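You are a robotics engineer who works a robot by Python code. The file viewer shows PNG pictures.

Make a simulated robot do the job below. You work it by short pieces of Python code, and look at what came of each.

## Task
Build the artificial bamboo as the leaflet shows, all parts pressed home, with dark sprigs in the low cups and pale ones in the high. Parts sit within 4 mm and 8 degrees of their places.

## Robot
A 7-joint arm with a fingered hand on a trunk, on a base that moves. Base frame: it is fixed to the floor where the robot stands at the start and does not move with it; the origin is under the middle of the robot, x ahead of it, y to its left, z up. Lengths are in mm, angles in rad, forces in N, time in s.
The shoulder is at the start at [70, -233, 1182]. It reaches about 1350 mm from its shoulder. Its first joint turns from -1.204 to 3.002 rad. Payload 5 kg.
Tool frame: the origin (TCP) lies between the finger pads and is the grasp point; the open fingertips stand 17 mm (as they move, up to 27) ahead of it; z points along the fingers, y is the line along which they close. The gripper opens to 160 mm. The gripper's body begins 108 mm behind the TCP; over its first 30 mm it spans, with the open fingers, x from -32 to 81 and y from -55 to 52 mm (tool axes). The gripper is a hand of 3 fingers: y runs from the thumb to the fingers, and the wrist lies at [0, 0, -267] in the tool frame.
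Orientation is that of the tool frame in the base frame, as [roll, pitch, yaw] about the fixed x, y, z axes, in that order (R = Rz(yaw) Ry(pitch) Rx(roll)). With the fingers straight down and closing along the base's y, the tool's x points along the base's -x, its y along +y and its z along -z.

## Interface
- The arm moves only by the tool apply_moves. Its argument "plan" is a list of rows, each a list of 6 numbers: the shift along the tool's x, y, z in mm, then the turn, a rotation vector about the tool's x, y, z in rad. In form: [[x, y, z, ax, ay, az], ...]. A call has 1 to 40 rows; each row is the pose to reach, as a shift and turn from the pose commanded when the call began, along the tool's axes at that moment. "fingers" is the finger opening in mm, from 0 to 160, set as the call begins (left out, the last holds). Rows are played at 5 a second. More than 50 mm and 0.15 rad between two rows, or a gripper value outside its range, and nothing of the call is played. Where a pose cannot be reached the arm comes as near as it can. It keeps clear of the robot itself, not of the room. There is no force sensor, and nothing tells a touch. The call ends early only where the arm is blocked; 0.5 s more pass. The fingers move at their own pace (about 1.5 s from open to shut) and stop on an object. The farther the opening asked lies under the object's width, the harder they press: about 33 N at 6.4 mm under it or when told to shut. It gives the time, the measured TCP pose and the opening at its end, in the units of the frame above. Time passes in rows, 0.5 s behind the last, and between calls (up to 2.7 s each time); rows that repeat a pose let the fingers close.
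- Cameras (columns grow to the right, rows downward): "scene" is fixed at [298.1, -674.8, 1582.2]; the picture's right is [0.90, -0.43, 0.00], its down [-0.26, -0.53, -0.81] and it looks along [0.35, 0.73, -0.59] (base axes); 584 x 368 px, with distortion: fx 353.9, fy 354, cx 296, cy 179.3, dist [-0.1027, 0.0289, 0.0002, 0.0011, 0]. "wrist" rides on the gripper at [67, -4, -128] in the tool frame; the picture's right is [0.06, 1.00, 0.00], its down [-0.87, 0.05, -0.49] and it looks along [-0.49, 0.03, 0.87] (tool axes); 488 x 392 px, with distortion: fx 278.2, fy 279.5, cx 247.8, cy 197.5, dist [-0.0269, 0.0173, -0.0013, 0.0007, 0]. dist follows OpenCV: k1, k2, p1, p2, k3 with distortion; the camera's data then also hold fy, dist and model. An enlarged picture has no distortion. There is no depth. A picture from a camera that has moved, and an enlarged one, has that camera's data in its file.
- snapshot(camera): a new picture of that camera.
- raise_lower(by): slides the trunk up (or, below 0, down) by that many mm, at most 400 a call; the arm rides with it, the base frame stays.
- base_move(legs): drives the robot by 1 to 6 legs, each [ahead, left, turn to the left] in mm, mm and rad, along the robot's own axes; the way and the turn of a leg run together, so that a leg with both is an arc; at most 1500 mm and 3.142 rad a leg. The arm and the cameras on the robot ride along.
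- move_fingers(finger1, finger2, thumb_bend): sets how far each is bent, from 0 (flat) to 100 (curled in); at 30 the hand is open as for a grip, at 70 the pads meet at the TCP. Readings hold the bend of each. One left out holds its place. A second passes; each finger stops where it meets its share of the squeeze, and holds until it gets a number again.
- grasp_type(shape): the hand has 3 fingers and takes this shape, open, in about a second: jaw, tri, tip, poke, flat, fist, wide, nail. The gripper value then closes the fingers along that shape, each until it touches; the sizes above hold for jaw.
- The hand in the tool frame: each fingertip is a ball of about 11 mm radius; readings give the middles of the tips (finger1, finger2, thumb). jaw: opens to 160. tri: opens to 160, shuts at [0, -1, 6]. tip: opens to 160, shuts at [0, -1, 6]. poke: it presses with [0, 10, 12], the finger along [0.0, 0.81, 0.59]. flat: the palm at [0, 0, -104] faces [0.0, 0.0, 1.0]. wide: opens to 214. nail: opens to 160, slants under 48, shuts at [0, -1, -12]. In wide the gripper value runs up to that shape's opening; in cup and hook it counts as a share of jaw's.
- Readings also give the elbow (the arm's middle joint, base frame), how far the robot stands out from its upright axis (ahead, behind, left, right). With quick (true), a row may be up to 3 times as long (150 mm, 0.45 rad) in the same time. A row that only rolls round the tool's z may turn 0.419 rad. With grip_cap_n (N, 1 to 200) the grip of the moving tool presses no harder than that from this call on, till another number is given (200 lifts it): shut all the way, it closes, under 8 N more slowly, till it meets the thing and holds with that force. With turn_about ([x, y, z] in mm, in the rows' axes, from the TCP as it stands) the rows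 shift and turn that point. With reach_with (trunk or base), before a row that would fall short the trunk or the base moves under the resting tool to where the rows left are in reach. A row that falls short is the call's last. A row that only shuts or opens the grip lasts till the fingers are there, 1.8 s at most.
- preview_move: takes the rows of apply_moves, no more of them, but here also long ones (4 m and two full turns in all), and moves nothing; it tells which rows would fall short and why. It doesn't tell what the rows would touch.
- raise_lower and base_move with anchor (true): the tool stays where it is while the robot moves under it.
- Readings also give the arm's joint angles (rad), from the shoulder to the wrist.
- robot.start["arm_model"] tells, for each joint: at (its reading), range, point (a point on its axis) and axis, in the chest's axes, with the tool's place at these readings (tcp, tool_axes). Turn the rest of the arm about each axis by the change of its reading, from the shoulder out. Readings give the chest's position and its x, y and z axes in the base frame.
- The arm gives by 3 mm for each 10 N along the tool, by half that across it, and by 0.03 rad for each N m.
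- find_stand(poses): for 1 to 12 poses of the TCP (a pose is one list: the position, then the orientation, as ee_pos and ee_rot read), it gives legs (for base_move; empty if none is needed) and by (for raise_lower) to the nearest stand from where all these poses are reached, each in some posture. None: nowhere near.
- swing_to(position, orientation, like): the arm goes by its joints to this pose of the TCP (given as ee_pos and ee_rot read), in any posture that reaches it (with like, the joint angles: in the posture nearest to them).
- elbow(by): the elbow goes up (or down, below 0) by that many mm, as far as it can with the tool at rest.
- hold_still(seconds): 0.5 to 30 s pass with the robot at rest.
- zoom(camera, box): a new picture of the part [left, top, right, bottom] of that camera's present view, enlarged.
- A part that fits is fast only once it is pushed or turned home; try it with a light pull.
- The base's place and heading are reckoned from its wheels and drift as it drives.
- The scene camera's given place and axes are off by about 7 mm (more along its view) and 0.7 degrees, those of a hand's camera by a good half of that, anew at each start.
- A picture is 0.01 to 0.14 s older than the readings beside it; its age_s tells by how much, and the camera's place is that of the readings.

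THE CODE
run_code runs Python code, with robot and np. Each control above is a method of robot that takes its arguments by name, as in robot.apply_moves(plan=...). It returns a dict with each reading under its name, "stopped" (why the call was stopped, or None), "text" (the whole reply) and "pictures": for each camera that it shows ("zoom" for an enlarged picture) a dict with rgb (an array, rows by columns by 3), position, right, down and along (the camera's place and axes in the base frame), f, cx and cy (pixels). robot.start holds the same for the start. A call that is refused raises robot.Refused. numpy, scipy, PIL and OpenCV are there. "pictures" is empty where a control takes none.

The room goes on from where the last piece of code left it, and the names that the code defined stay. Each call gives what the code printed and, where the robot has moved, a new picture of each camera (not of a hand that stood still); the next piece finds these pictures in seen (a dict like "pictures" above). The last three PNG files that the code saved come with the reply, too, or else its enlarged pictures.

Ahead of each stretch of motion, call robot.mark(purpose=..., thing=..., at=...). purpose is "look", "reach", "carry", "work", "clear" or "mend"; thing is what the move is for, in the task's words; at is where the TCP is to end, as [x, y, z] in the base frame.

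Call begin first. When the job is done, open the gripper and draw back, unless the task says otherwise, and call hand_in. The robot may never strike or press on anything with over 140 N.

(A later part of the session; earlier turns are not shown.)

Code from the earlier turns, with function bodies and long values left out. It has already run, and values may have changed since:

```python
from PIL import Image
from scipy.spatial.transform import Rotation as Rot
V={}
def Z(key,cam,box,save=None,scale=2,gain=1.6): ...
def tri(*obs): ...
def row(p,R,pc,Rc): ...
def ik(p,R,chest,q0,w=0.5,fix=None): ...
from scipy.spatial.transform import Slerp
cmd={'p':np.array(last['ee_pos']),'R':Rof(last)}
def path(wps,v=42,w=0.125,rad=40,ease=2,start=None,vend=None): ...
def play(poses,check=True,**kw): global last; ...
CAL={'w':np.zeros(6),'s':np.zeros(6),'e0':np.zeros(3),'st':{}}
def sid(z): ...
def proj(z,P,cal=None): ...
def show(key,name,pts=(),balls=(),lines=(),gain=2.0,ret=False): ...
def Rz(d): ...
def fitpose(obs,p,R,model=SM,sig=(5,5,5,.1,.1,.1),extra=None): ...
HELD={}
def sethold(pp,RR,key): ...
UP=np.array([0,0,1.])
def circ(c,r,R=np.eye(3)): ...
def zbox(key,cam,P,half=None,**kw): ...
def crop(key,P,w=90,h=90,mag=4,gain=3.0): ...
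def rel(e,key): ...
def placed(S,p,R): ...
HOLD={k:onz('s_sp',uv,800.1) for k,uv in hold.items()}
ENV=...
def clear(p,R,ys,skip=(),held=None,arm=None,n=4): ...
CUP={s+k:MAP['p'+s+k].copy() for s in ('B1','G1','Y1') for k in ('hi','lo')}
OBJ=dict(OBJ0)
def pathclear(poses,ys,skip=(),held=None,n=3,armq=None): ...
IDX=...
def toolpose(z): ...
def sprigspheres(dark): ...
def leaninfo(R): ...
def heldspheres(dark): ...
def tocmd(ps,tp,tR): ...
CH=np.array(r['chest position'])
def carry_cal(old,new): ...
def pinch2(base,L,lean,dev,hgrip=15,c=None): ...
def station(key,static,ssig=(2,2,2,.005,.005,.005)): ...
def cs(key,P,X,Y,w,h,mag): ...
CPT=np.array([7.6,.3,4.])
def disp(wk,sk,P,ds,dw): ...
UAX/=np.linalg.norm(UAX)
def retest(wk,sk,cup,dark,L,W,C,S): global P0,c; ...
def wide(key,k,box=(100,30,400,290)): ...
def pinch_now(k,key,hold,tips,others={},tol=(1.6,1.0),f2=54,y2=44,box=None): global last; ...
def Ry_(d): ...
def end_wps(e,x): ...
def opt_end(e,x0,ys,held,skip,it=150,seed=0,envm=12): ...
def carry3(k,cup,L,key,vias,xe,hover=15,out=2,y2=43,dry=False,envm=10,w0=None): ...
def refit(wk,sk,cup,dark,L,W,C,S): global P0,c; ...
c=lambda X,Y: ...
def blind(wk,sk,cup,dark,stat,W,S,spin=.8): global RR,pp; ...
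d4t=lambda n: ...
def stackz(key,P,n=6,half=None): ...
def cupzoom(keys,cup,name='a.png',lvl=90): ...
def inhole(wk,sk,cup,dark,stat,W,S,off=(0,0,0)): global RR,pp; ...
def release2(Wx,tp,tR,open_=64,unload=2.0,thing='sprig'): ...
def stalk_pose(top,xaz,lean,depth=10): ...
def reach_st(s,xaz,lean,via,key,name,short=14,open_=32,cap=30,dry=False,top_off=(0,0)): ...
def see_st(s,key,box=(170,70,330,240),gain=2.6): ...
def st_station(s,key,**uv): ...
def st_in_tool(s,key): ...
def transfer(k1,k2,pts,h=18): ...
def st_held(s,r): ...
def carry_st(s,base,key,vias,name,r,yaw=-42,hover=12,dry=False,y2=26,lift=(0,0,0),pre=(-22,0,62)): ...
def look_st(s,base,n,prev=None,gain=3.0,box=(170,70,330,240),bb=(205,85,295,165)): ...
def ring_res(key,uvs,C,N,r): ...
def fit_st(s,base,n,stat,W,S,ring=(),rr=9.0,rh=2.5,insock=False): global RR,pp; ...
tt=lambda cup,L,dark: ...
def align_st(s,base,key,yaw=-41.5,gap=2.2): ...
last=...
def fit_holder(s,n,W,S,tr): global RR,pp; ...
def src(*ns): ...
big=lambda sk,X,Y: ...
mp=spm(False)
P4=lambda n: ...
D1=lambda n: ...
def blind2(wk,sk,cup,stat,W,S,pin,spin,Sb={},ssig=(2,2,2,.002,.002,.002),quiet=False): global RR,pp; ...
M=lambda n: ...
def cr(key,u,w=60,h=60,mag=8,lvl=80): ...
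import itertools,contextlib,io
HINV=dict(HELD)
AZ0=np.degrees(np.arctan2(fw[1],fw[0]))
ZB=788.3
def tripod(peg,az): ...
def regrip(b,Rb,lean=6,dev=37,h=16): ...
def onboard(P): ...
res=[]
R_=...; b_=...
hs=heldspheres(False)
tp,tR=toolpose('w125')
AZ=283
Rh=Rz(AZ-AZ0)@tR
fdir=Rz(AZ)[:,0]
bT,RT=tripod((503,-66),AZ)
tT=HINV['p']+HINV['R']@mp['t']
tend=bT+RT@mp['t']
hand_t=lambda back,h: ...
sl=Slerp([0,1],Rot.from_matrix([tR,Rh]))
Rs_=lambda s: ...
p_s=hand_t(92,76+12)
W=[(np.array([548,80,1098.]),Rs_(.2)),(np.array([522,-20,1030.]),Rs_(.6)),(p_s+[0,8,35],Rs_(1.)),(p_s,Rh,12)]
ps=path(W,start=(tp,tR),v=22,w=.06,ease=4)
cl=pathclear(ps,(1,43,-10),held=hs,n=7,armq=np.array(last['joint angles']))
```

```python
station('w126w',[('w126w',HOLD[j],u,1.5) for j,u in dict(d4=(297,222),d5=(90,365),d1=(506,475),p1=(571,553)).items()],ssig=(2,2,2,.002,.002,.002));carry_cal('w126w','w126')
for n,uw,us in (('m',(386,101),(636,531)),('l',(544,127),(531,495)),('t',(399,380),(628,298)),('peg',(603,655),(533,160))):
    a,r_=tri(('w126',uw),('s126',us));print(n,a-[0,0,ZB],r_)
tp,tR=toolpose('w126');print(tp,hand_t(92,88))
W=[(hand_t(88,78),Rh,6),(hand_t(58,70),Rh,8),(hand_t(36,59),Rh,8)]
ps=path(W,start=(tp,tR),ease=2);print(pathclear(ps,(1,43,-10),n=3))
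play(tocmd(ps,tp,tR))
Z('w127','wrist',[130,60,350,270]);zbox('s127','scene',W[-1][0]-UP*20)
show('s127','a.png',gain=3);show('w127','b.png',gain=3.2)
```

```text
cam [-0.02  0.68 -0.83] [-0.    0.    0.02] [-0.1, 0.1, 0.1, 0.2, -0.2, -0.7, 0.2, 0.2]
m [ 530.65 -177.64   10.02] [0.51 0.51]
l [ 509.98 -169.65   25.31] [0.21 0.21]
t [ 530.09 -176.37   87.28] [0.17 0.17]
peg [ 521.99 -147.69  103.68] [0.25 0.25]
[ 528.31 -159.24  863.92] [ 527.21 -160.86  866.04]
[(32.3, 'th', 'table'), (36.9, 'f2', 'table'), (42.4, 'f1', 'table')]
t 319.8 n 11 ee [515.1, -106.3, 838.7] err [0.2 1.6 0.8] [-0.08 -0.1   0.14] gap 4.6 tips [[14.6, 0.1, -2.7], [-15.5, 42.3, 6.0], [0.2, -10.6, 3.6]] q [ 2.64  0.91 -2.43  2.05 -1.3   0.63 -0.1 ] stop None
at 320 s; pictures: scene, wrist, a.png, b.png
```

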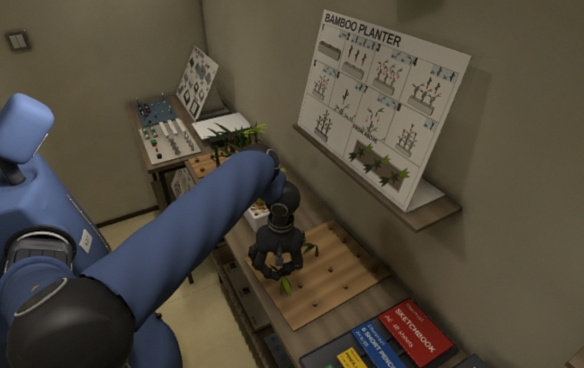

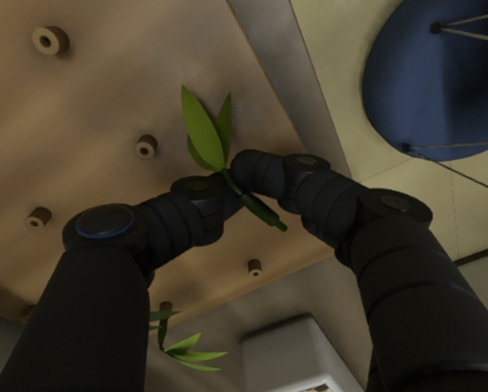

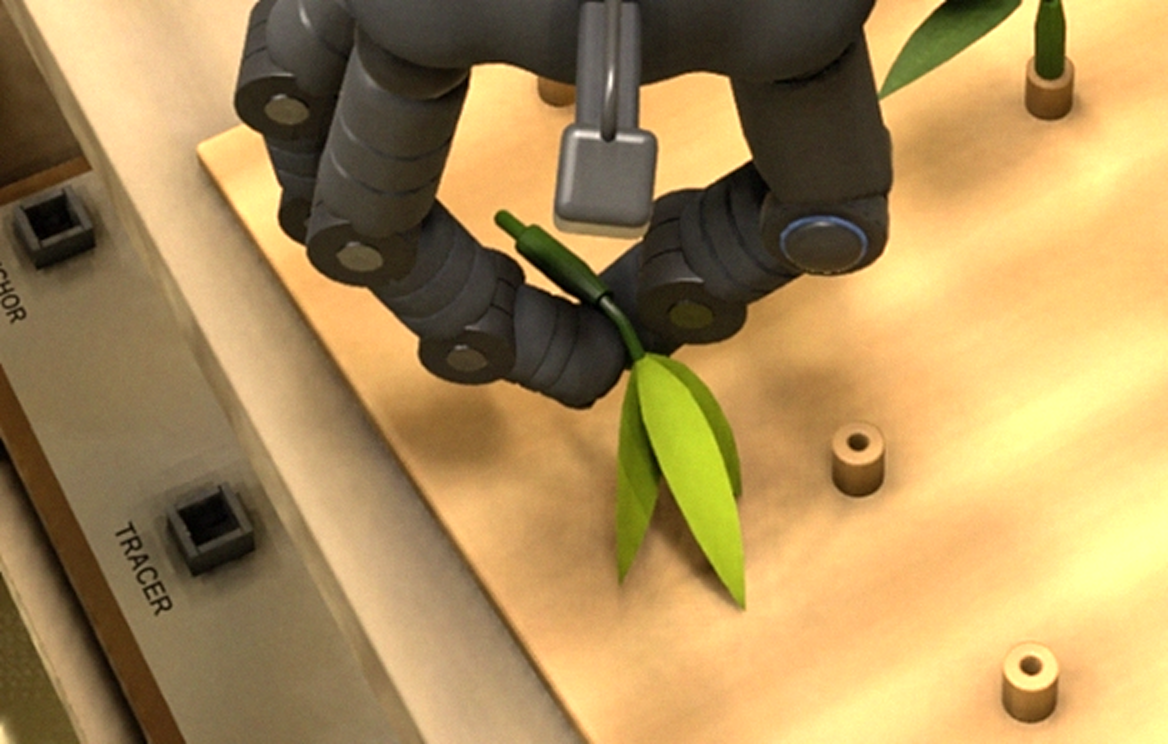

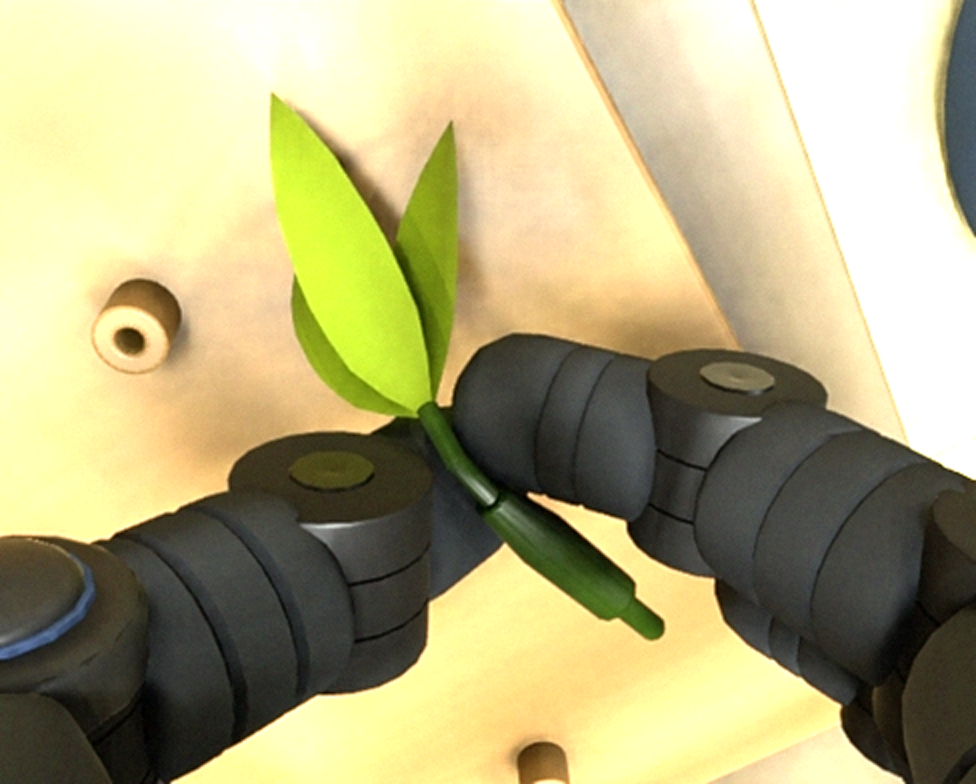

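```python
carry_cal('w126w','w127');station('w127',[('w127',HOLD['p4'],(130,340),1.5)],ssig=(1.5,1.5,1.5,.002,.002,.002))
for n,uw,us in (('m',(273,92),(745,611)),('l',(452,120),(621,586)),('t',(492,505),(602,296)),('peg',(652,628),(503,218))):
    a,r_=tri(('w127',uw),('s127',us));print(n,a-[0,0,ZB],r_)
tp,tR=toolpose('w127')
W=[(hand_t(18,47),Rh,6),(hand_t(4,31.5),Rh,5)]
ps=path(W,start=(tp,tR),ease=2);print(pathclear(ps,(1,43,-10),n=4))
play(tocmd(ps,tp,tR))
Z('w128','wrist',[110,30,370,270]);zbox('s128','scene',W[-1][0]-UP*10)
show('s128','a.png',gain=3);show('w128','b.png',gain=3.2)
```

```text
cam [-1.23  0.71 -0.38] [0.01 0.02 0.01] [0.2, -0.0]
m [ 527.52 -161.33    1.11] [0.21 0.21]
l [ 504.19 -147.07    6.37] [0.25 0.25]
t [ 515.67 -115.15   62.06] [0.23 0.23]
peg [505.07 -83.66  59.57] [0.05 0.05]
[(4.8, 'th', 'table'), (9.4, 'f2', 'table'), (14.9, 'f1', 'table'), (20.2, 'th', 'd2')]
t 322.0 n 10 ee [506.0, -74.8, 809.8] err [-1.3  1.6  0.7] [ 0.11 -0.31 -0.19] gap 4.4 tips [[14.6, 0.1, -2.7], [-15.5, 42.3, 6.0], [0.2, -10.6, 3.6]] q [ 2.56  0.93 -2.33  2.12 -1.28  0.56  0.  ] stop None
at 322 s; pictures: scene, wrist, a.png, b.png
```

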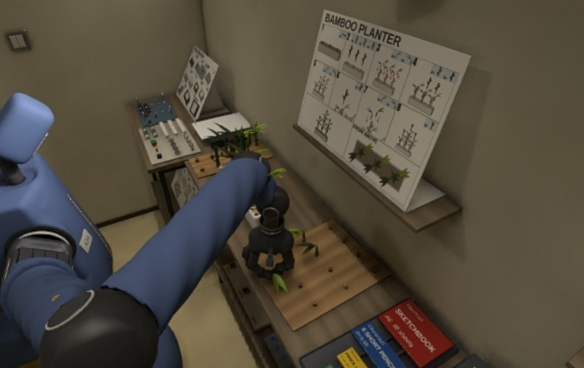

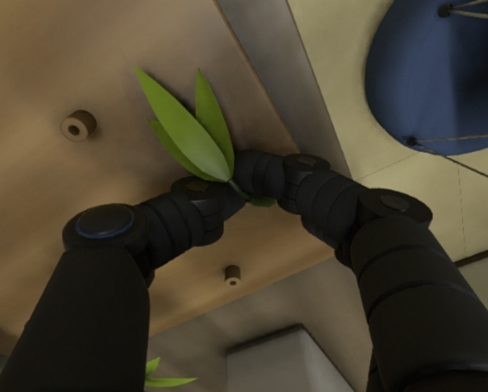

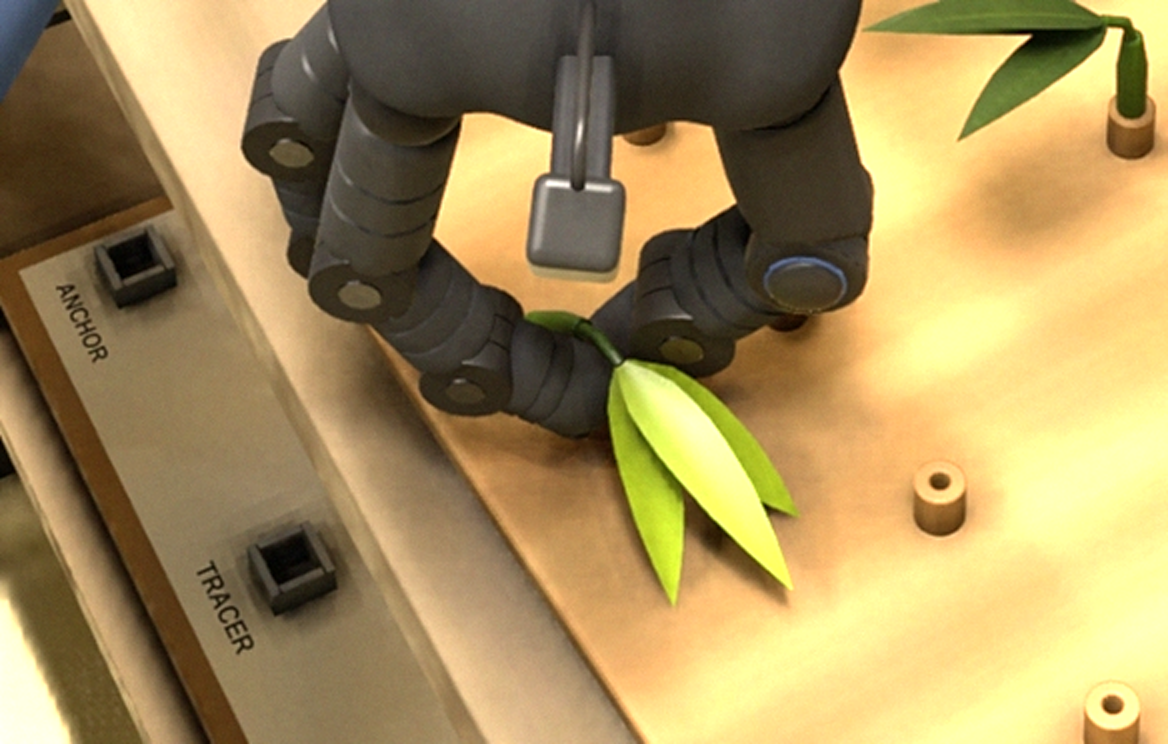

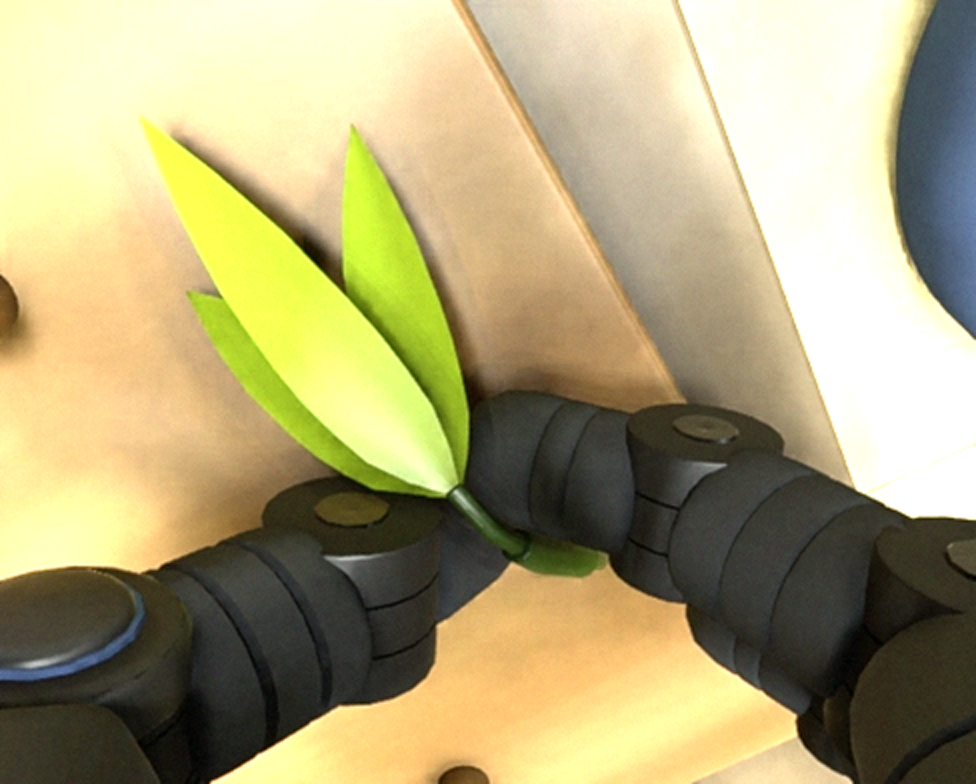

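```python
Z('w128w','wrist',[0,0,488,392]);CAL['st'][sid(V['w128'])]=np.zeros(6)
print({j:proj('w128w',HOLD[j]).round().tolist() for j in ('p4','p1')})
show('w128w','b.png',gain=2.5,lines=[circ(HOLD[j],5.5,np.eye(3)) for j in IDX])
station('w128w',[('w128w',HOLD['p4'],(148,259),1.5),('w128w',HOLD['p1'],(466,565),1.5)],ssig=(2,2,2,.002,.002,.002))
T={}
for n,uw,us in (('m',(142,116),(792,590)),('l',(352,124),(675,607)),('r',(187,292),(799,515)),('b',(454,490),(620,363)),('t',(520,550),(582,326))):
    a,r_=tri(('w128',uw),('s128',us));T[n]=a;print(n,a-[0,0,ZB],r_)
print({a+b:(round(np.linalg.norm(T[a]-T[b]),1),round(np.linalg.norm(mp[a]-mp[b]),1)) for a,b in itertools.combinations(T,2)})
Rk,rs=Rot.align_vectors([T[n]-np.mean(list(T.values()),0) for n in T],[mp[n]-np.mean([mp[j] for j in T],0) for n in T]);RR=Rk.as_matrix();pp=np.mean(list(T.values()),0)-RR@np.mean([mp[j] for j in T],0)
print({n:(RR.T@(T[n]-pp)-mp[n]).round(1).tolist() for n in T});sethold(pp,RR,'w128');tp,tR=toolpose('w128')
for n in mp: print(n,(HELD['p']+HELD['R']@mp[n]).round(1),(pp+RR@mp[n]-[0,0,ZB]).round(1))
print(tp,clear(tp,tR,(1,43,-10),n=3))
```

```text
{'p4': [154.0, 261.0], 'p1': [470.0, 562.0]}
cam [-0.42  0.96 -0.9 ] [-0.03  0.    0.06] [-0.4, 0.6, 0.7, -0.9]
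m [ 524.36 -150.86   11.54] [0.12 0.12]
l [ 502.16 -137.34    2.02] [0.26 0.26]
r [ 536.44 -128.13    3.58] [0.05 0.05]
b [507.81 -96.11  36.07] [0.42 0.42]
t [504.7  -81.06  33.58] [0.36 0.36]
{'ml': (np.float64(27.7), np.float64(28.2)), 'mr': (np.float64(26.9), np.float64(28.2)), 'mb': (np.float64(62.2), np.float64(64.1)), 'mt': (np.float64(75.8), np.float64(76.3)), 'lr': (np.float64(35.5), np.float64(36.0)), 'lb': (np.float64(53.8), np.float64(54.1)), 'lt': (np.float64(64.6), np.float64(64.2)), 'rb': (np.float64(53.9), np.float64(54.1)), 'rt': (np.float64(64.2), np.float64(64.2)), 'bt': (np.float64(15.6), np.float64(13.0))}
{'m': [-0.7, 0.3, -0.7], 'l': [0.2, 0.1, -0.0], 'r': [0.1, -0.4, 0.1], 'b': [-0.0, -0.4, 2.0], 't': [0.4, 0.4, -1.4]}
h [-8.2 13.4  4.4] [499.6 -61.3  17.9]
t [  6.    0.4 -14.7] [504.5 -82.   34.7]
b [ 15.3  -8.6 -16.2] [507.9 -94.5  34.8]
l [ 57.9 -26.4  11.8] [ 502.1 -137.2    2.2]
r [ 32.8 -52.2  10.7] [ 536.8 -127.9    3.6]
m [ 59.1 -52.3   0.6] [ 524.3 -151.9   11.4]
peg [-12.2  17.1   9.7] [498.2 -55.5  13.2]
[507.41 -75.37 808.89] [(4.2, 'th', 'table'), (8.7, 'f2', 'table'), (14.2, 'f1', 'table')]
at 322 s; pictures: b.png
```

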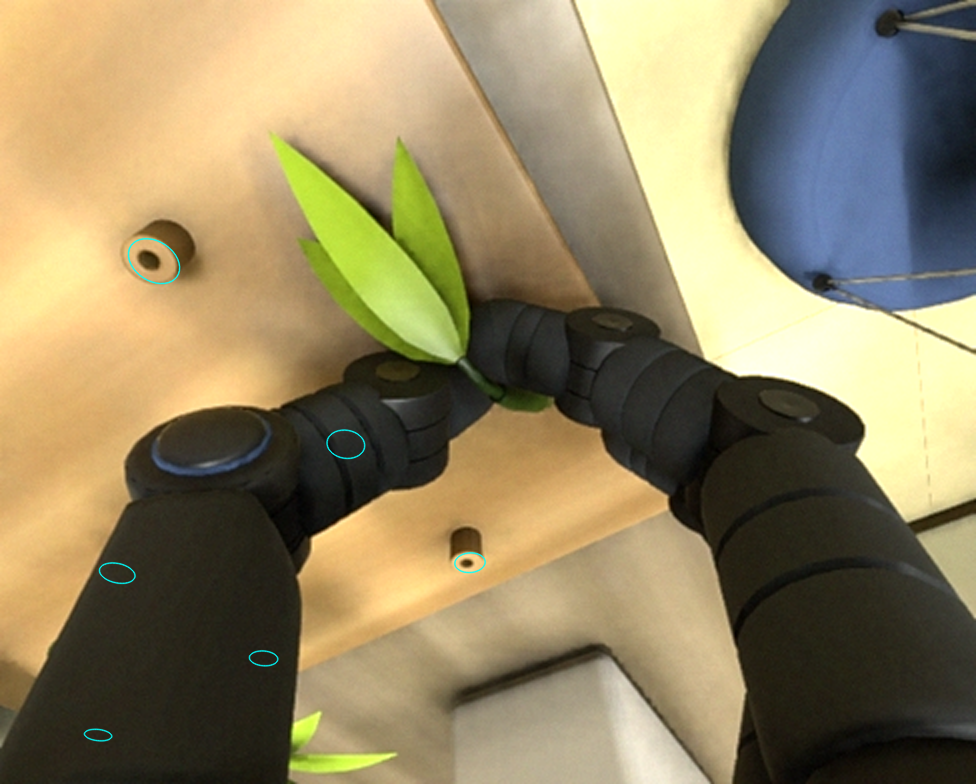

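```python
last=robot.move_fingers(finger1=70,thumb_bend=70);print(last['fingertips'],last['bend'])
Z('w129','wrist',[110,30,370,270]);zbox('s129','scene',W[-1][0]-UP*10)
show('s129','a.png',gain=3);show('w129','b.png',gain=3.2)
```

```text
[[15.4, 10.6, 6.1], [-15.5, 42.3, 6.0], [0.2, -10.6, 3.6]] [70.0, 54.0, 70.0]
at 323 s; pictures: scene, wrist, a.png, b.png
```

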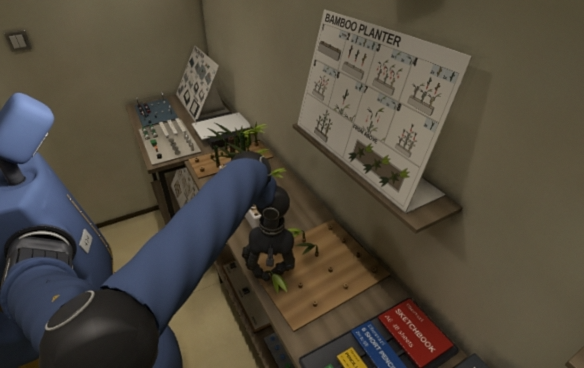

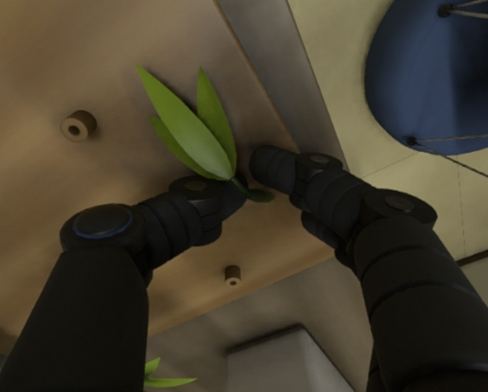

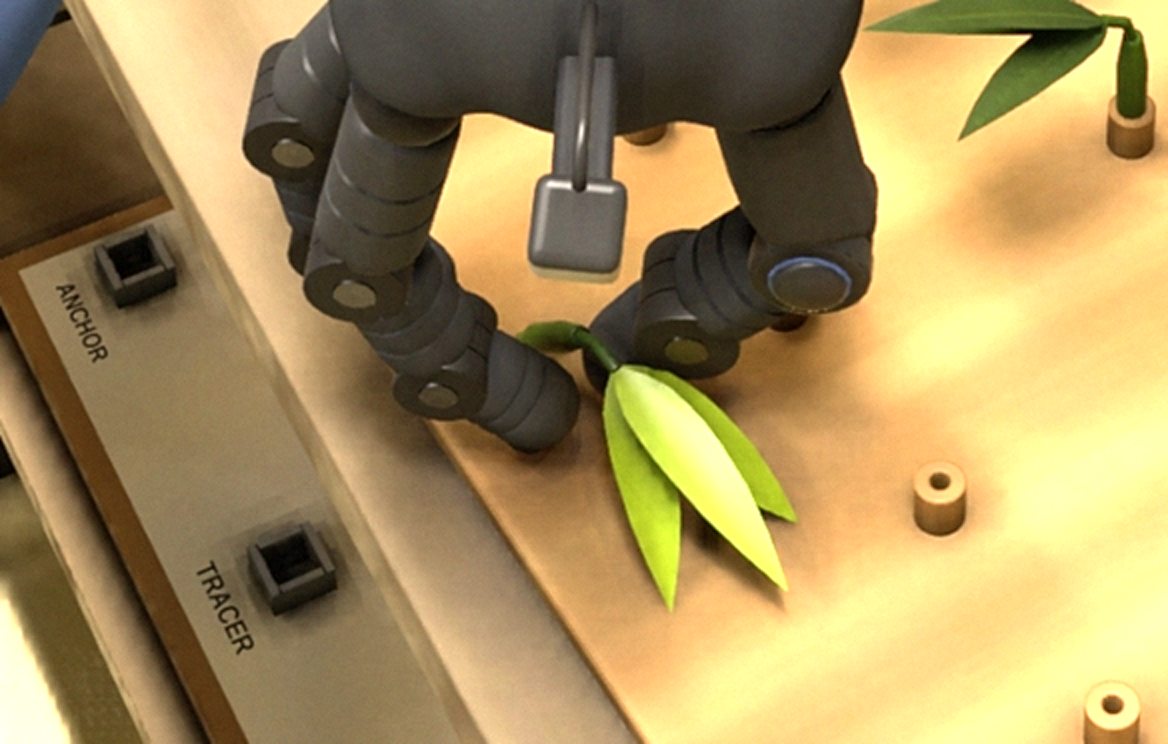

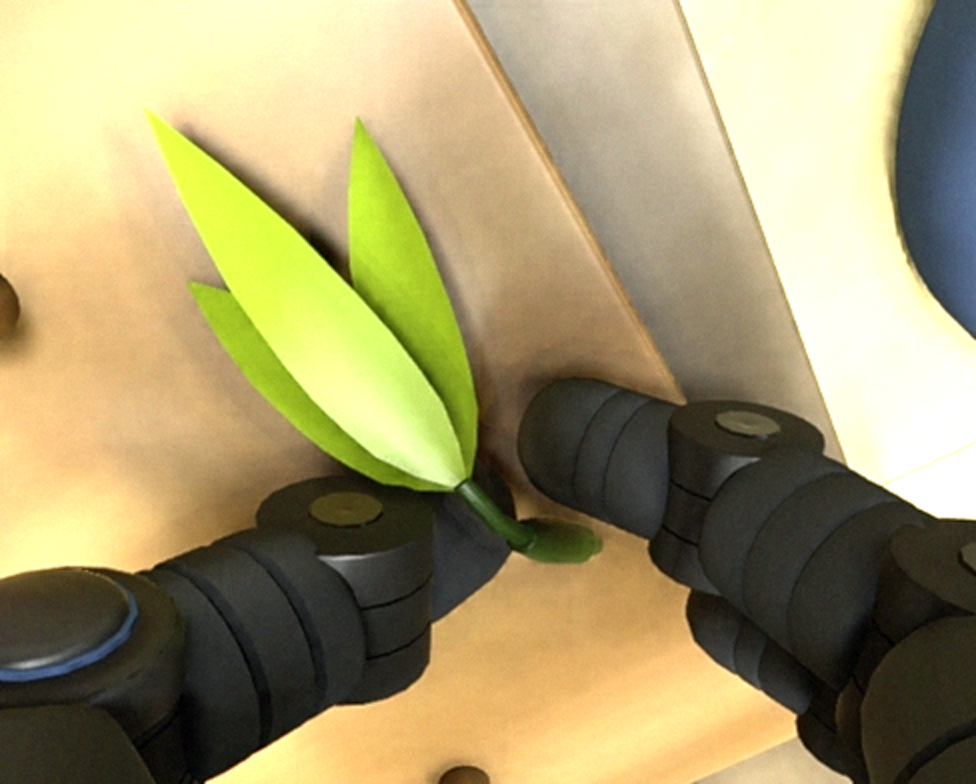

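```python
last=robot.move_fingers(finger1=64.5,thumb_bend=65);print(last['fingertips'],last['bend'])
Z('w130','wrist',[110,30,370,270]);zbox('s130','scene',W[-1][0]-UP*10)
show('s130','a.png',gain=3);show('w130','b.png',gain=3.2)
```

```text
[[15.3, 22.2, 7.0], [-15.5, 42.3, 6.0], [-0.9, -22.1, 4.0]] [64.0, 54.0, 64.0]
at 324 s; pictures: scene, wrist, a.png, b.png
```

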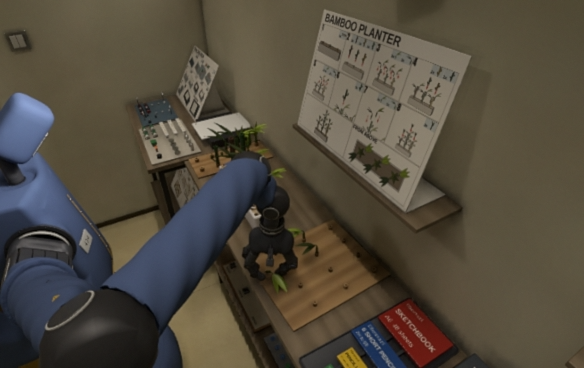

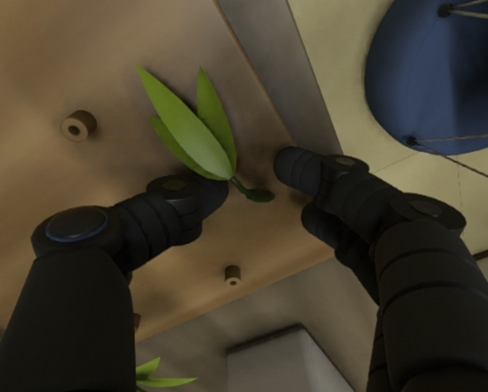

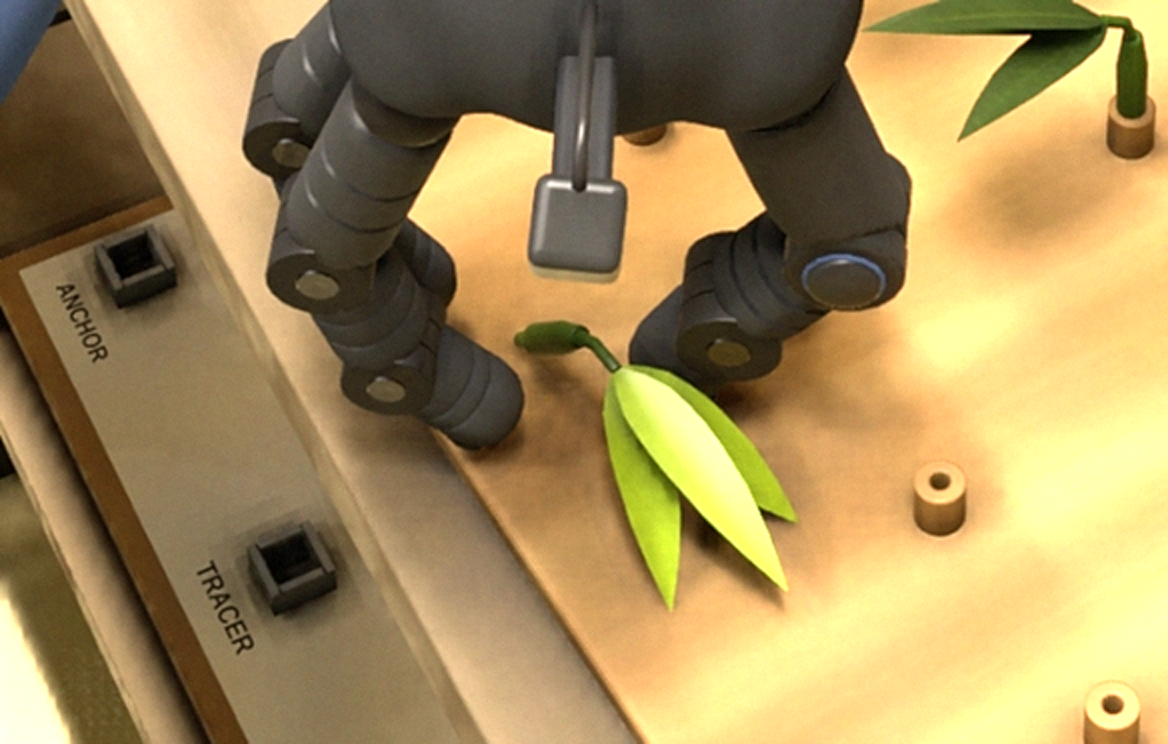

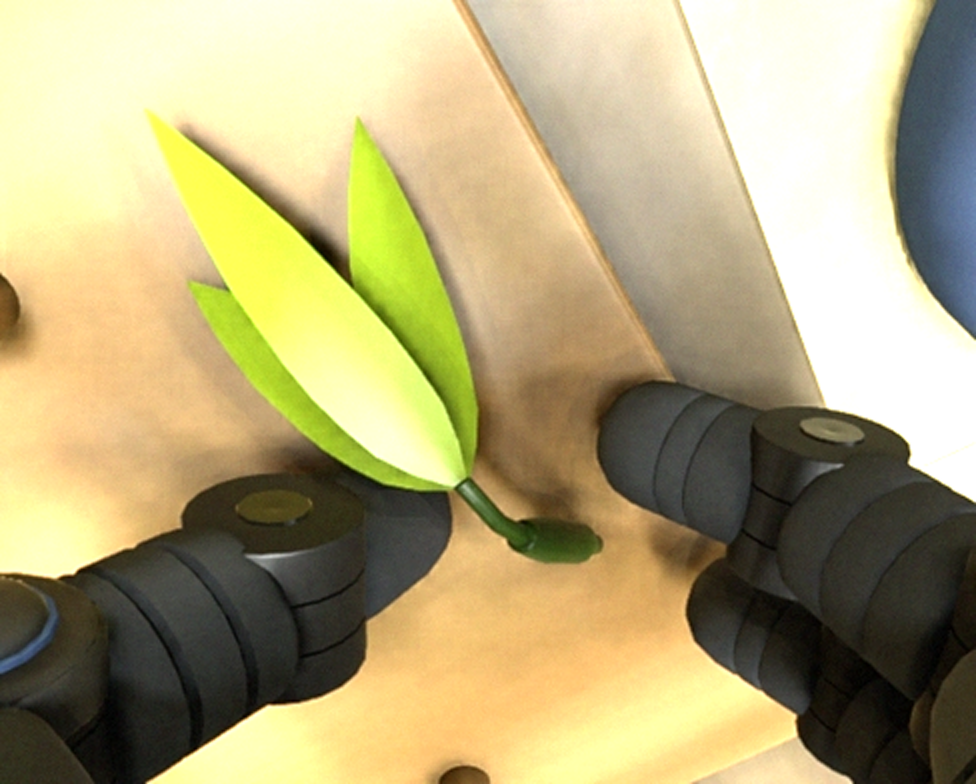

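```python
carry_cal('w128w','w130');Z('w130b','wrist',[215,160,295,220]);carry_cal('w128w','w130b')
show('w130b','b.png',gain=4)
Pq=np.array([503,-72,808.]);Image.fromarray(crop('s130',Pq,w=90,h=60,mag=12,gain=3.5)).save('a.png')
T={}
for n,uw,us in (('m',(146,108),(788,592)),('l',(359,116),(671,611)),('r',(188,282),(797,521)),('b',(462,485),(616,369)),('t',(524,537),(578,336)),('peg',(594,545),(522,340))):
    a,r_=tri(('w130',uw),('s130',us));T[n]=a;print(n,a-[0,0,ZB],r_)
print({a+b:(float(round(np.linalg.norm(T[a]-T[b]),1)),float(round(np.linalg.norm(mp[a]-mp[b]),1))) for a,b in itertools.combinations(T,2)})
print({k:v.round(1).tolist() for k,v in mp.items()})
```

```text
m [ 523.26 -150.56   10.86] [0.16 0.16]
l [ 500.88 -137.04    0.8 ] [0.12 0.12]
r [ 535.66 -128.28    1.79] [0.18 0.18]
b [507.7  -92.8   30.18] [0.11 0.11]
t [503.61 -80.43  30.03] [0.16 0.16]
peg [498.23 -56.21   4.77] [0.12 0.12]
{'ml': (28.0, 28.2), 'mr': (27.1, 28.2), 'mb': (62.9, 64.1), 'mt': (75.3, 76.3), 'mpeg': (97.8, 99.9), 'lr': (35.9, 36.0), 'lb': (53.5, 54.1), 'lt': (63.8, 64.2), 'lpeg': (81.0, 82.5), 'rb': (53.4, 54.1), 'rt': (64.1, 64.2), 'rpeg': (81.3, 82.5), 'bt': (13.0, 13.0), 'bpeg': (45.5, 45.6), 'tpeg': (35.4, 34.7)}
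{'h': [0.0, 0.0, 0.0], 't': [0.0, 0.0, 27.1], 'b': [8.0, 0.0, 37.3], 'l': [57.7, -18.0, 48.6], 'r': [57.7, 18.0, 48.6], 'm': [63.5, 0.0, 69.5], 'peg': [0.0, 0.0, -7.6]}
at 324 s; pictures: b.png, a.png
```

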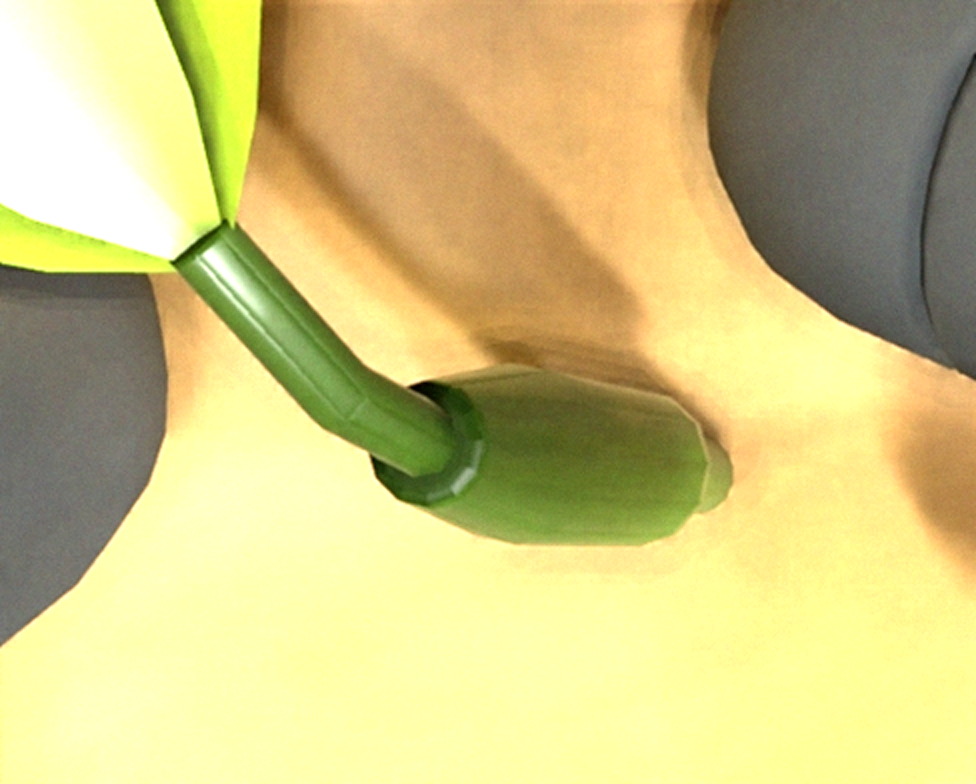

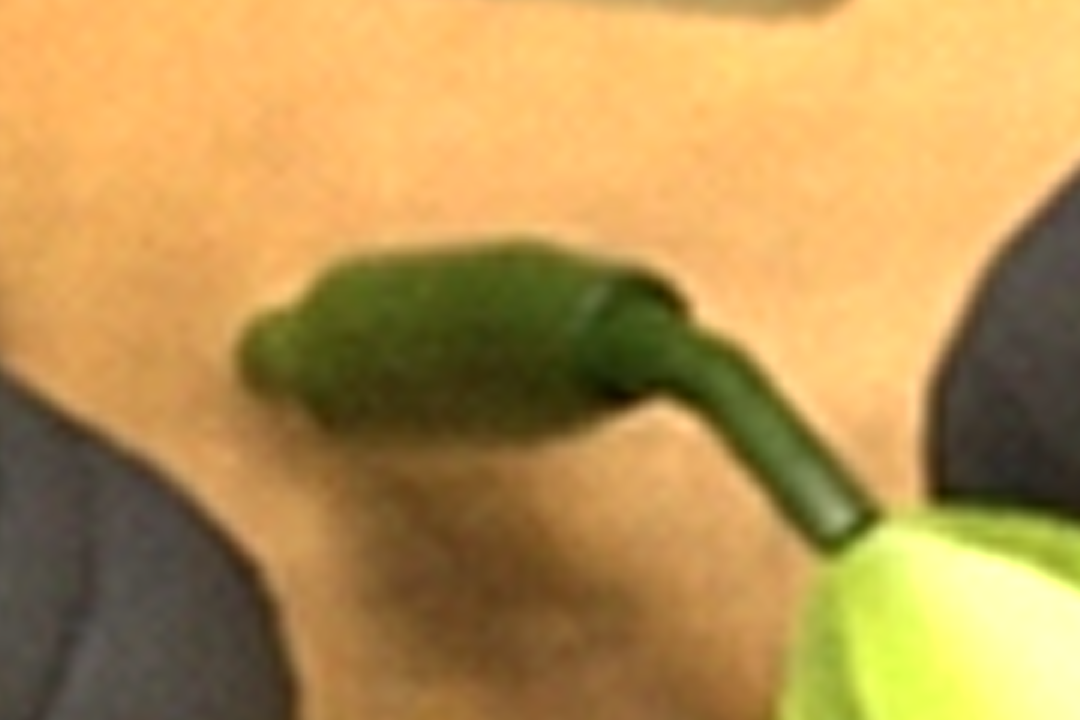

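```python
cq=lambda X,Y:cs('s130',Pq,X,Y,90,60,12)
obs=[('w130','m',(146,108),3),('w130','l',(359,116),3),('w130','r',(188,282),3),('w130b','t',(427,443),4),('w130b','b',(205,243),12),('w130b','peg',(690,473),6),
     ('s130','m',(788,592),2),('s130','l',(671,611),2),('s130','r',(797,521),2),('s130','t',cq(632,338),.7),('s130','b',cq(850,530),3),('s130','peg',cq(280,355),1)]
bT,RT=fitpose(obs,pp,RR,mp,sig=(20,20,20,1,1,1),extra=lambda p,R:np.array([((p+R@mp['peg'])[2]-ZB-1.6)/1.]))
print({n:(bT+RT@v-[0,0,ZB]).round(1).tolist() for n,v in mp.items()});print(RT.round(3))
OBJ['p1']=placed(sprigspheres(False)[3:],bT,RT)
wacr=np.cross([0,0,-1.],UAX);wacr/=np.linalg.norm(wacr);wacr*=np.sign(wacr[0]);CPT2=CPT+.8*wacr;print(CPT2)
def regrip(b,Rb,lean=6,dev=37,h=16):
    p,R=pinch2(np.zeros(3),0,lean,dev,h,c=CPT2);return b+Rb@p,Rb@R
tp,tR=toolpose('w130')
print('now',clear(tp,tR,(22,42,-22),n=4))
for lean in (0,4):
    for dev in (12,20,28):
        g=regrip(bT,RT,lean,dev,15.5);q,e,pts=ik(*g,CH,np.array(last['joint angles']),w=1)
        p,R=pinch2(CUP['Y2hi'],318,lean,dev+10,16)
        print(lean,dev,leaninfo(g[1]),q.round(2),clear(*g,(22,42,-22),n=4),clear(*g,(8,42,-10),skip=('p1',),n=2),[x for x in clear(p,R,(8,43,-10),n=12) if x[2] in ENV][:1])
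```

```text
fit [499.98 -59.66 796.13] tilt [  9.83 -39.71] yaw -75.3 sd [0.17 0.22 0.37] [0.31 0.4  0.19] res [-0.8 -0.4 -0.5  0.6 -0.   0.4  0.8  1.3  1.5  1.6  1.4  1.6 -0.3  0.3  0.   0.   0.1  1.   1.   1.6 -0.6 -0.   1.   1.2  0.9]
{'h': [500.0, -59.7, 7.8], 't': [504.6, -78.5, 26.8], 'b': [507.8, -91.0, 28.2], 'l': [501.1, -136.9, 0.5], 'r': [536.0, -128.0, 0.7], 'm': [523.1, -150.8, 11.2], 'peg': [498.7, -54.4, 2.5]}
[[ 0.18  0.97  0.17]
 [-0.68  0.25 -0.69]
 [-0.71  0.01  0.7 ]]
[ 8.22 -0.2   4.  ]
now [(2.1, 'th', 'p1'), (2.5, 'th', 'table'), (3.9, 'f1', 'table'), (7.8, 'f2', 'table')]
0 12 (45, 285) [ 2.46  1.18 -2.38  1.94 -1.01  0.99 -0.66] [(-2.6, 'th', 'd2'), (5.6, 'f1', 'table'), (9.1, 'th', 'p1'), (9.5, 'f1', 'p1')] [(1.3, 'th', 'd2'), (5.8, 'f1', 'table')] [(41.0, 'cam', 'shelf')]
0 20 (45, 285) [ 2.45  1.18 -2.36  1.94 -1.02  0.99 -0.53] [(3.9, 'th', 'd2'), (7.2, 'th', 'table'), (8.0, 'f1', 'table'), (9.1, 'th', 'p1')] [(6.4, 'th', 'd2'), (6.8, 'f1', 'table')] [(36.2, 'th', 'shelf')]
0 28 (45, 285) [ 2.43  1.18 -2.35  1.94 -1.03  0.99 -0.39] [(4.9, 'th', 'table'), (9.0, 'th', 'p1'), (9.6, 'f1', 'p1'), (9.8, 'th', 'h_d1')] [(7.8, 'f1', 'table'), (8.9, 'th', 'table')] [(28.2, 'th', 'shelf')]
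4 12 (49, 288) [ 2.43  1.17 -2.39  1.91 -0.99  1.06 -0.68] [(-2.8, 'th', 'd2'), (6.1, 'f1', 'table'), (9.1, 'th', 'p1'), (9.2, 'th', 'table')] [(0.7, 'th', 'd2'), (5.7, 'f1', 'table')] [(32.1, 'cam', 'shelf')]
4 20 (49, 287) [ 2.42  1.18 -2.36  1.91 -0.99  1.05 -0.54] [(5.7, 'th', 'd2'), (6.9, 'th', 'table'), (8.4, 'f1', 'table'), (9.0, 'th', 'p1')] [(6.7, 'f1', 'table'), (7.6, 'th', 'd2')] [(30.7, 'th', 'shelf')]
4 28 (49, 286) [ 2.41  1.2  -2.35  1.91 -1.    1.05 -0.4 ] [(4.6, 'th', 'table'), (8.4, 'th', 'h_d1'), (9.0, 'th', 'p1'), (9.7, 'f1', 'p1')] [(7.7, 'f1', 'table'), (9.0, 'th', 'table')] [(23.1, 'th', 'shelf')]
at 324 s; pictures: none, as the robot has not moved
```

```python
G=regrip(bT,RT,2,25,15.5);sl=Slerp([0,1],Rot.from_matrix([tR,G[1]]))
bestp=None
for a_ in itertools.product((-2,0,2,4),(0,3,6),(3,5)):
    mid=(tp+G[0])/2+np.array(a_);W=[(tp*.85+G[0]*.15+np.array(a_)*[.5,.5,.7],sl(.12).as_matrix()),(mid,sl(.5).as_matrix()),(G[0]+UP*1.5,G[1])]
    cl=pathclear(path(W,start=(tp,tR),v=3,w=.04,ease=2)[3:],(22,42,-22),n=4);s_=-sum(np.exp(-d/2) for d,h,e in cl)
    if bestp is None or s_>bestp[0]: bestp=(s_,a_,W,cl)
print(bestp[1],bestp[3],G[0]-tp)
W=bestp[2];ps=path(W,start=(tp,tR),v=8,w=.09,ease=2);print(len(ps),pathclear(ps,(22,42,-22),n=6,armq=np.array(last['joint angles'])))
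print(robot.preview_move(plan=[row(a,b,cmd['p'],cmd['R']) for a,b in tocmd(ps,tp,tR)])['text'])
```

```text
(0, 6, 5) [(6.1, 'th', 'table'), (6.3, 'th', 'p1'), (8.7, 'f1', 'table'), (8.7, 'th', 'd2')] [-1.74  7.17  7.2 ]
11 [(2.8, 'th', 'p1'), (3.3, 'th', 'table'), (4.9, 'f1', 'table'), (8.7, 'th', 'd2'), (8.8, 'f1', 'p1'), (9.5, 'f2', 'table')]
every row is in reach
fingertips at the last pose, as now bent (base frame): [[479.0, -73.0, 812.0], [468.0, -51.0, 838.0], [526.0, -66.0, 809.0]]
at 324 s; pictures: scene, wrist
```

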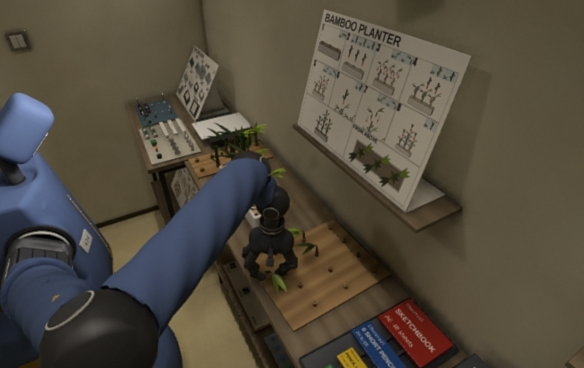

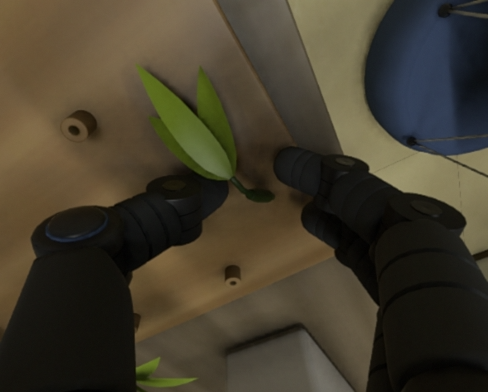

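```python
W=[(tp+[0,5,5],sl(.05).as_matrix(),3),(bestp[2][1][0]+UP*1,bestp[2][1][1]),bestp[2][2]]
ps=path(W,start=(tp,tR),v=8,w=.065,ease=2);print(len(ps),pathclear(ps[1:],(22,42,-22),n=5))
robot.mark(purpose='mend',thing='pale sprig',at=list(G[0]))
play(tocmd(ps,tp,tR),grip_cap_n=14)
Z('w131','wrist',[100,20,400,290]);zbox('s131','scene',G[0])
show('w131','b.png',gain=2.6,pts=[bT+RT@v for v in mp.values()],lines=[circ(HOLD[j],5.5,np.eye(3)) for j in IDX]);show('s131','a.png',gain=3,pts=[bT+RT@v for v in mp.values()])
print({n:proj('w131',bT+RT@v).round().tolist() for n,v in mp.items()},{j:proj('w131',HOLD[j]).round().tolist() for j in ('p1','d1')})
```

```text
16 [(3.8, 'th', 'p1'), (4.3, 'th', 'table'), (5.9, 'f1', 'table'), (8.5, 'f1', 'p1'), (8.6, 'th', 'd2')]
t 327.9 n 16 ee [505.1, -68.7, 819.8] err [-0.5  0.6  2. ] [-0.2  -0.41 -0.12] gap 32.4 tips [[15.0, 22.7, 6.2], [-15.5, 42.3, 6.0], [-0.9, -22.1, 4.0]] q [ 2.28  1.22 -2.12  1.92 -1.15  0.98 -0.48] stop None
{'h': [480.0, 412.0], 't': [486.0, 474.0], 'b': [471.0, 462.0], 'l': [463.0, 77.0], 'r': [176.0, 202.0], 'm': [252.0, 99.0], 'peg': [478.0, 397.0]} {'p1': [292.0, 558.0], 'd1': [170.0, 485.0]}
at 328 s; pictures: scene, wrist, b.png, a.png
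```

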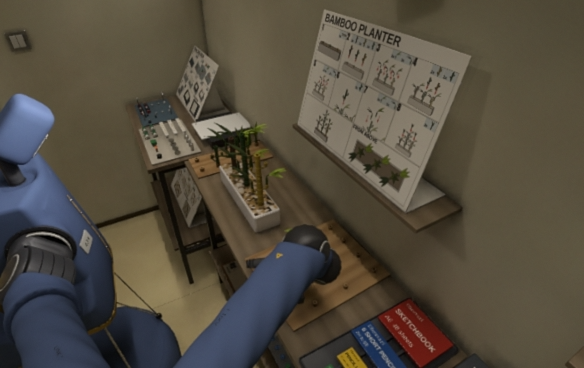

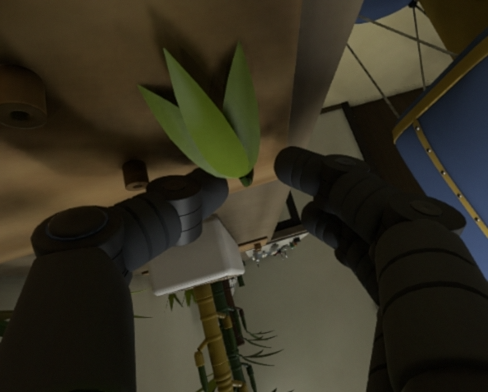

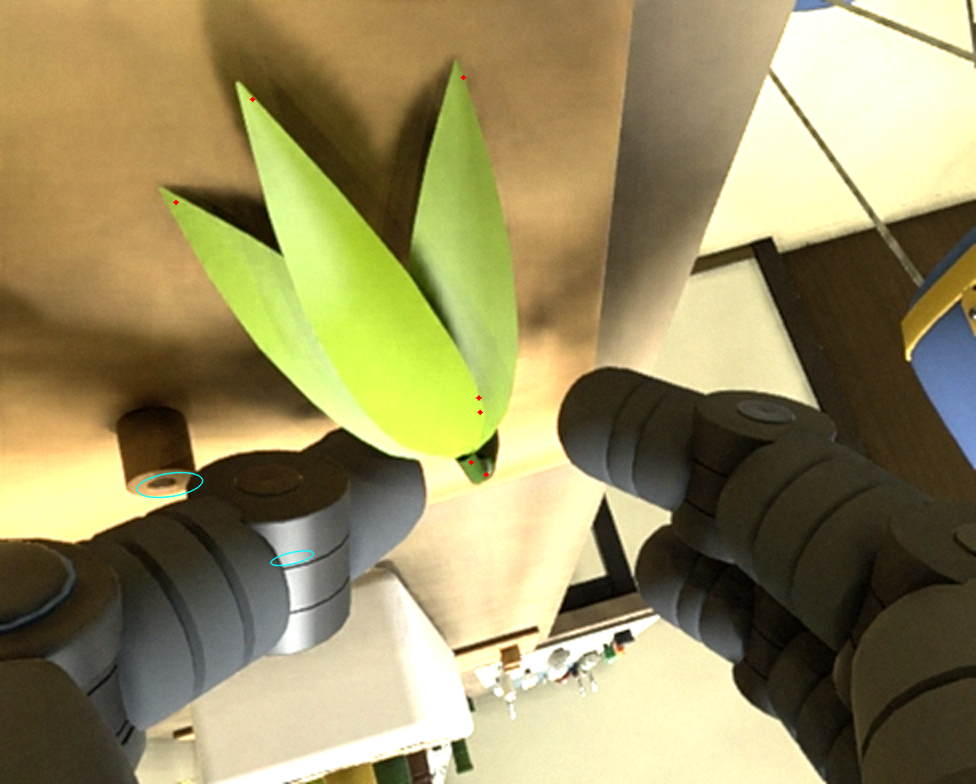

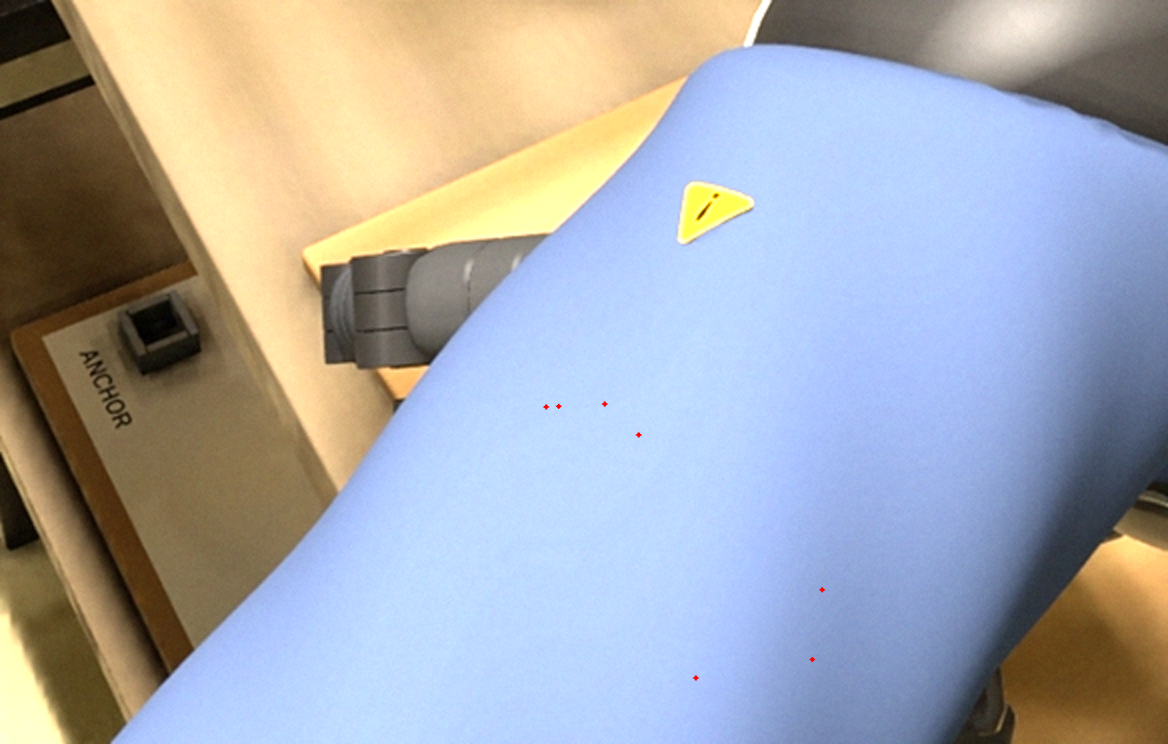

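```python
Z('w131b','wrist',[215,150,285,210]);show('w131b','b.png',gain=4)
Z('w131w','wrist',[0,20,300,250]);
def st_tri(key,Wp,hold={}):
    station(key,[(key,bT+RT@mp[n],u,{'t':2,'b':3}.get(n,3)) for n,u in Wp.items()]+[(key,HOLD[j],u,2) for j,u in hold.items()],ssig=(2,2,2,.003,.003,.003))
    tp,tR=toolpose(key);g=tR.T@(bT+RT[:,2]*15.5-tp);s=tR.T@RT[:,2];d=g-CPT;al=d@s;d=d-s*al
    print('grip height',round(15.5-al,1),'along',round(d@UAX,2),'across',round(d@wacr,2),s.round(2),clear(tp,tR,(22,42,-22),n=3))
st_tri('w131',{'l':(457,59),'r':(160,187),'m':(237,81),'b':(469,456),'t':(482,466)},{'d1':(161,483)})
show('w131b','b.png',gain=4,pts=[bT+RT@mp['t'],bT+RT@mp['b']],lines=[circ(bT+RT@mp['t'],2.5,RT),circ(bT+RT[:,2]*17,3.7,RT)])
pc,Rc=rel(G,'w131');print(pc-cmd['p'],np.degrees(Rot.from_matrix(Rc@cmd['R'].T).as_rotvec()))
```

```text
cam [-0.6   2.15  0.19] [ 0.06  0.11 -0.04] [-0.4, 0.2, 0.8, 0.7, 0.0, -0.9, -0.9, 0.0, 0.1, 1.5, 0.2, -1.2]
grip height 16.8 along 0.64 across 3.31 [-0.01  0.03 -1.  ] [(8.0, 'th', 'd2'), (8.4, 'th', 'table'), (9.1, 'th', 'p1')]
[ 0.28 -0.91 -2.77] [ 0.34  0.27 -0.15]
at 328 s; pictures: b.png
```

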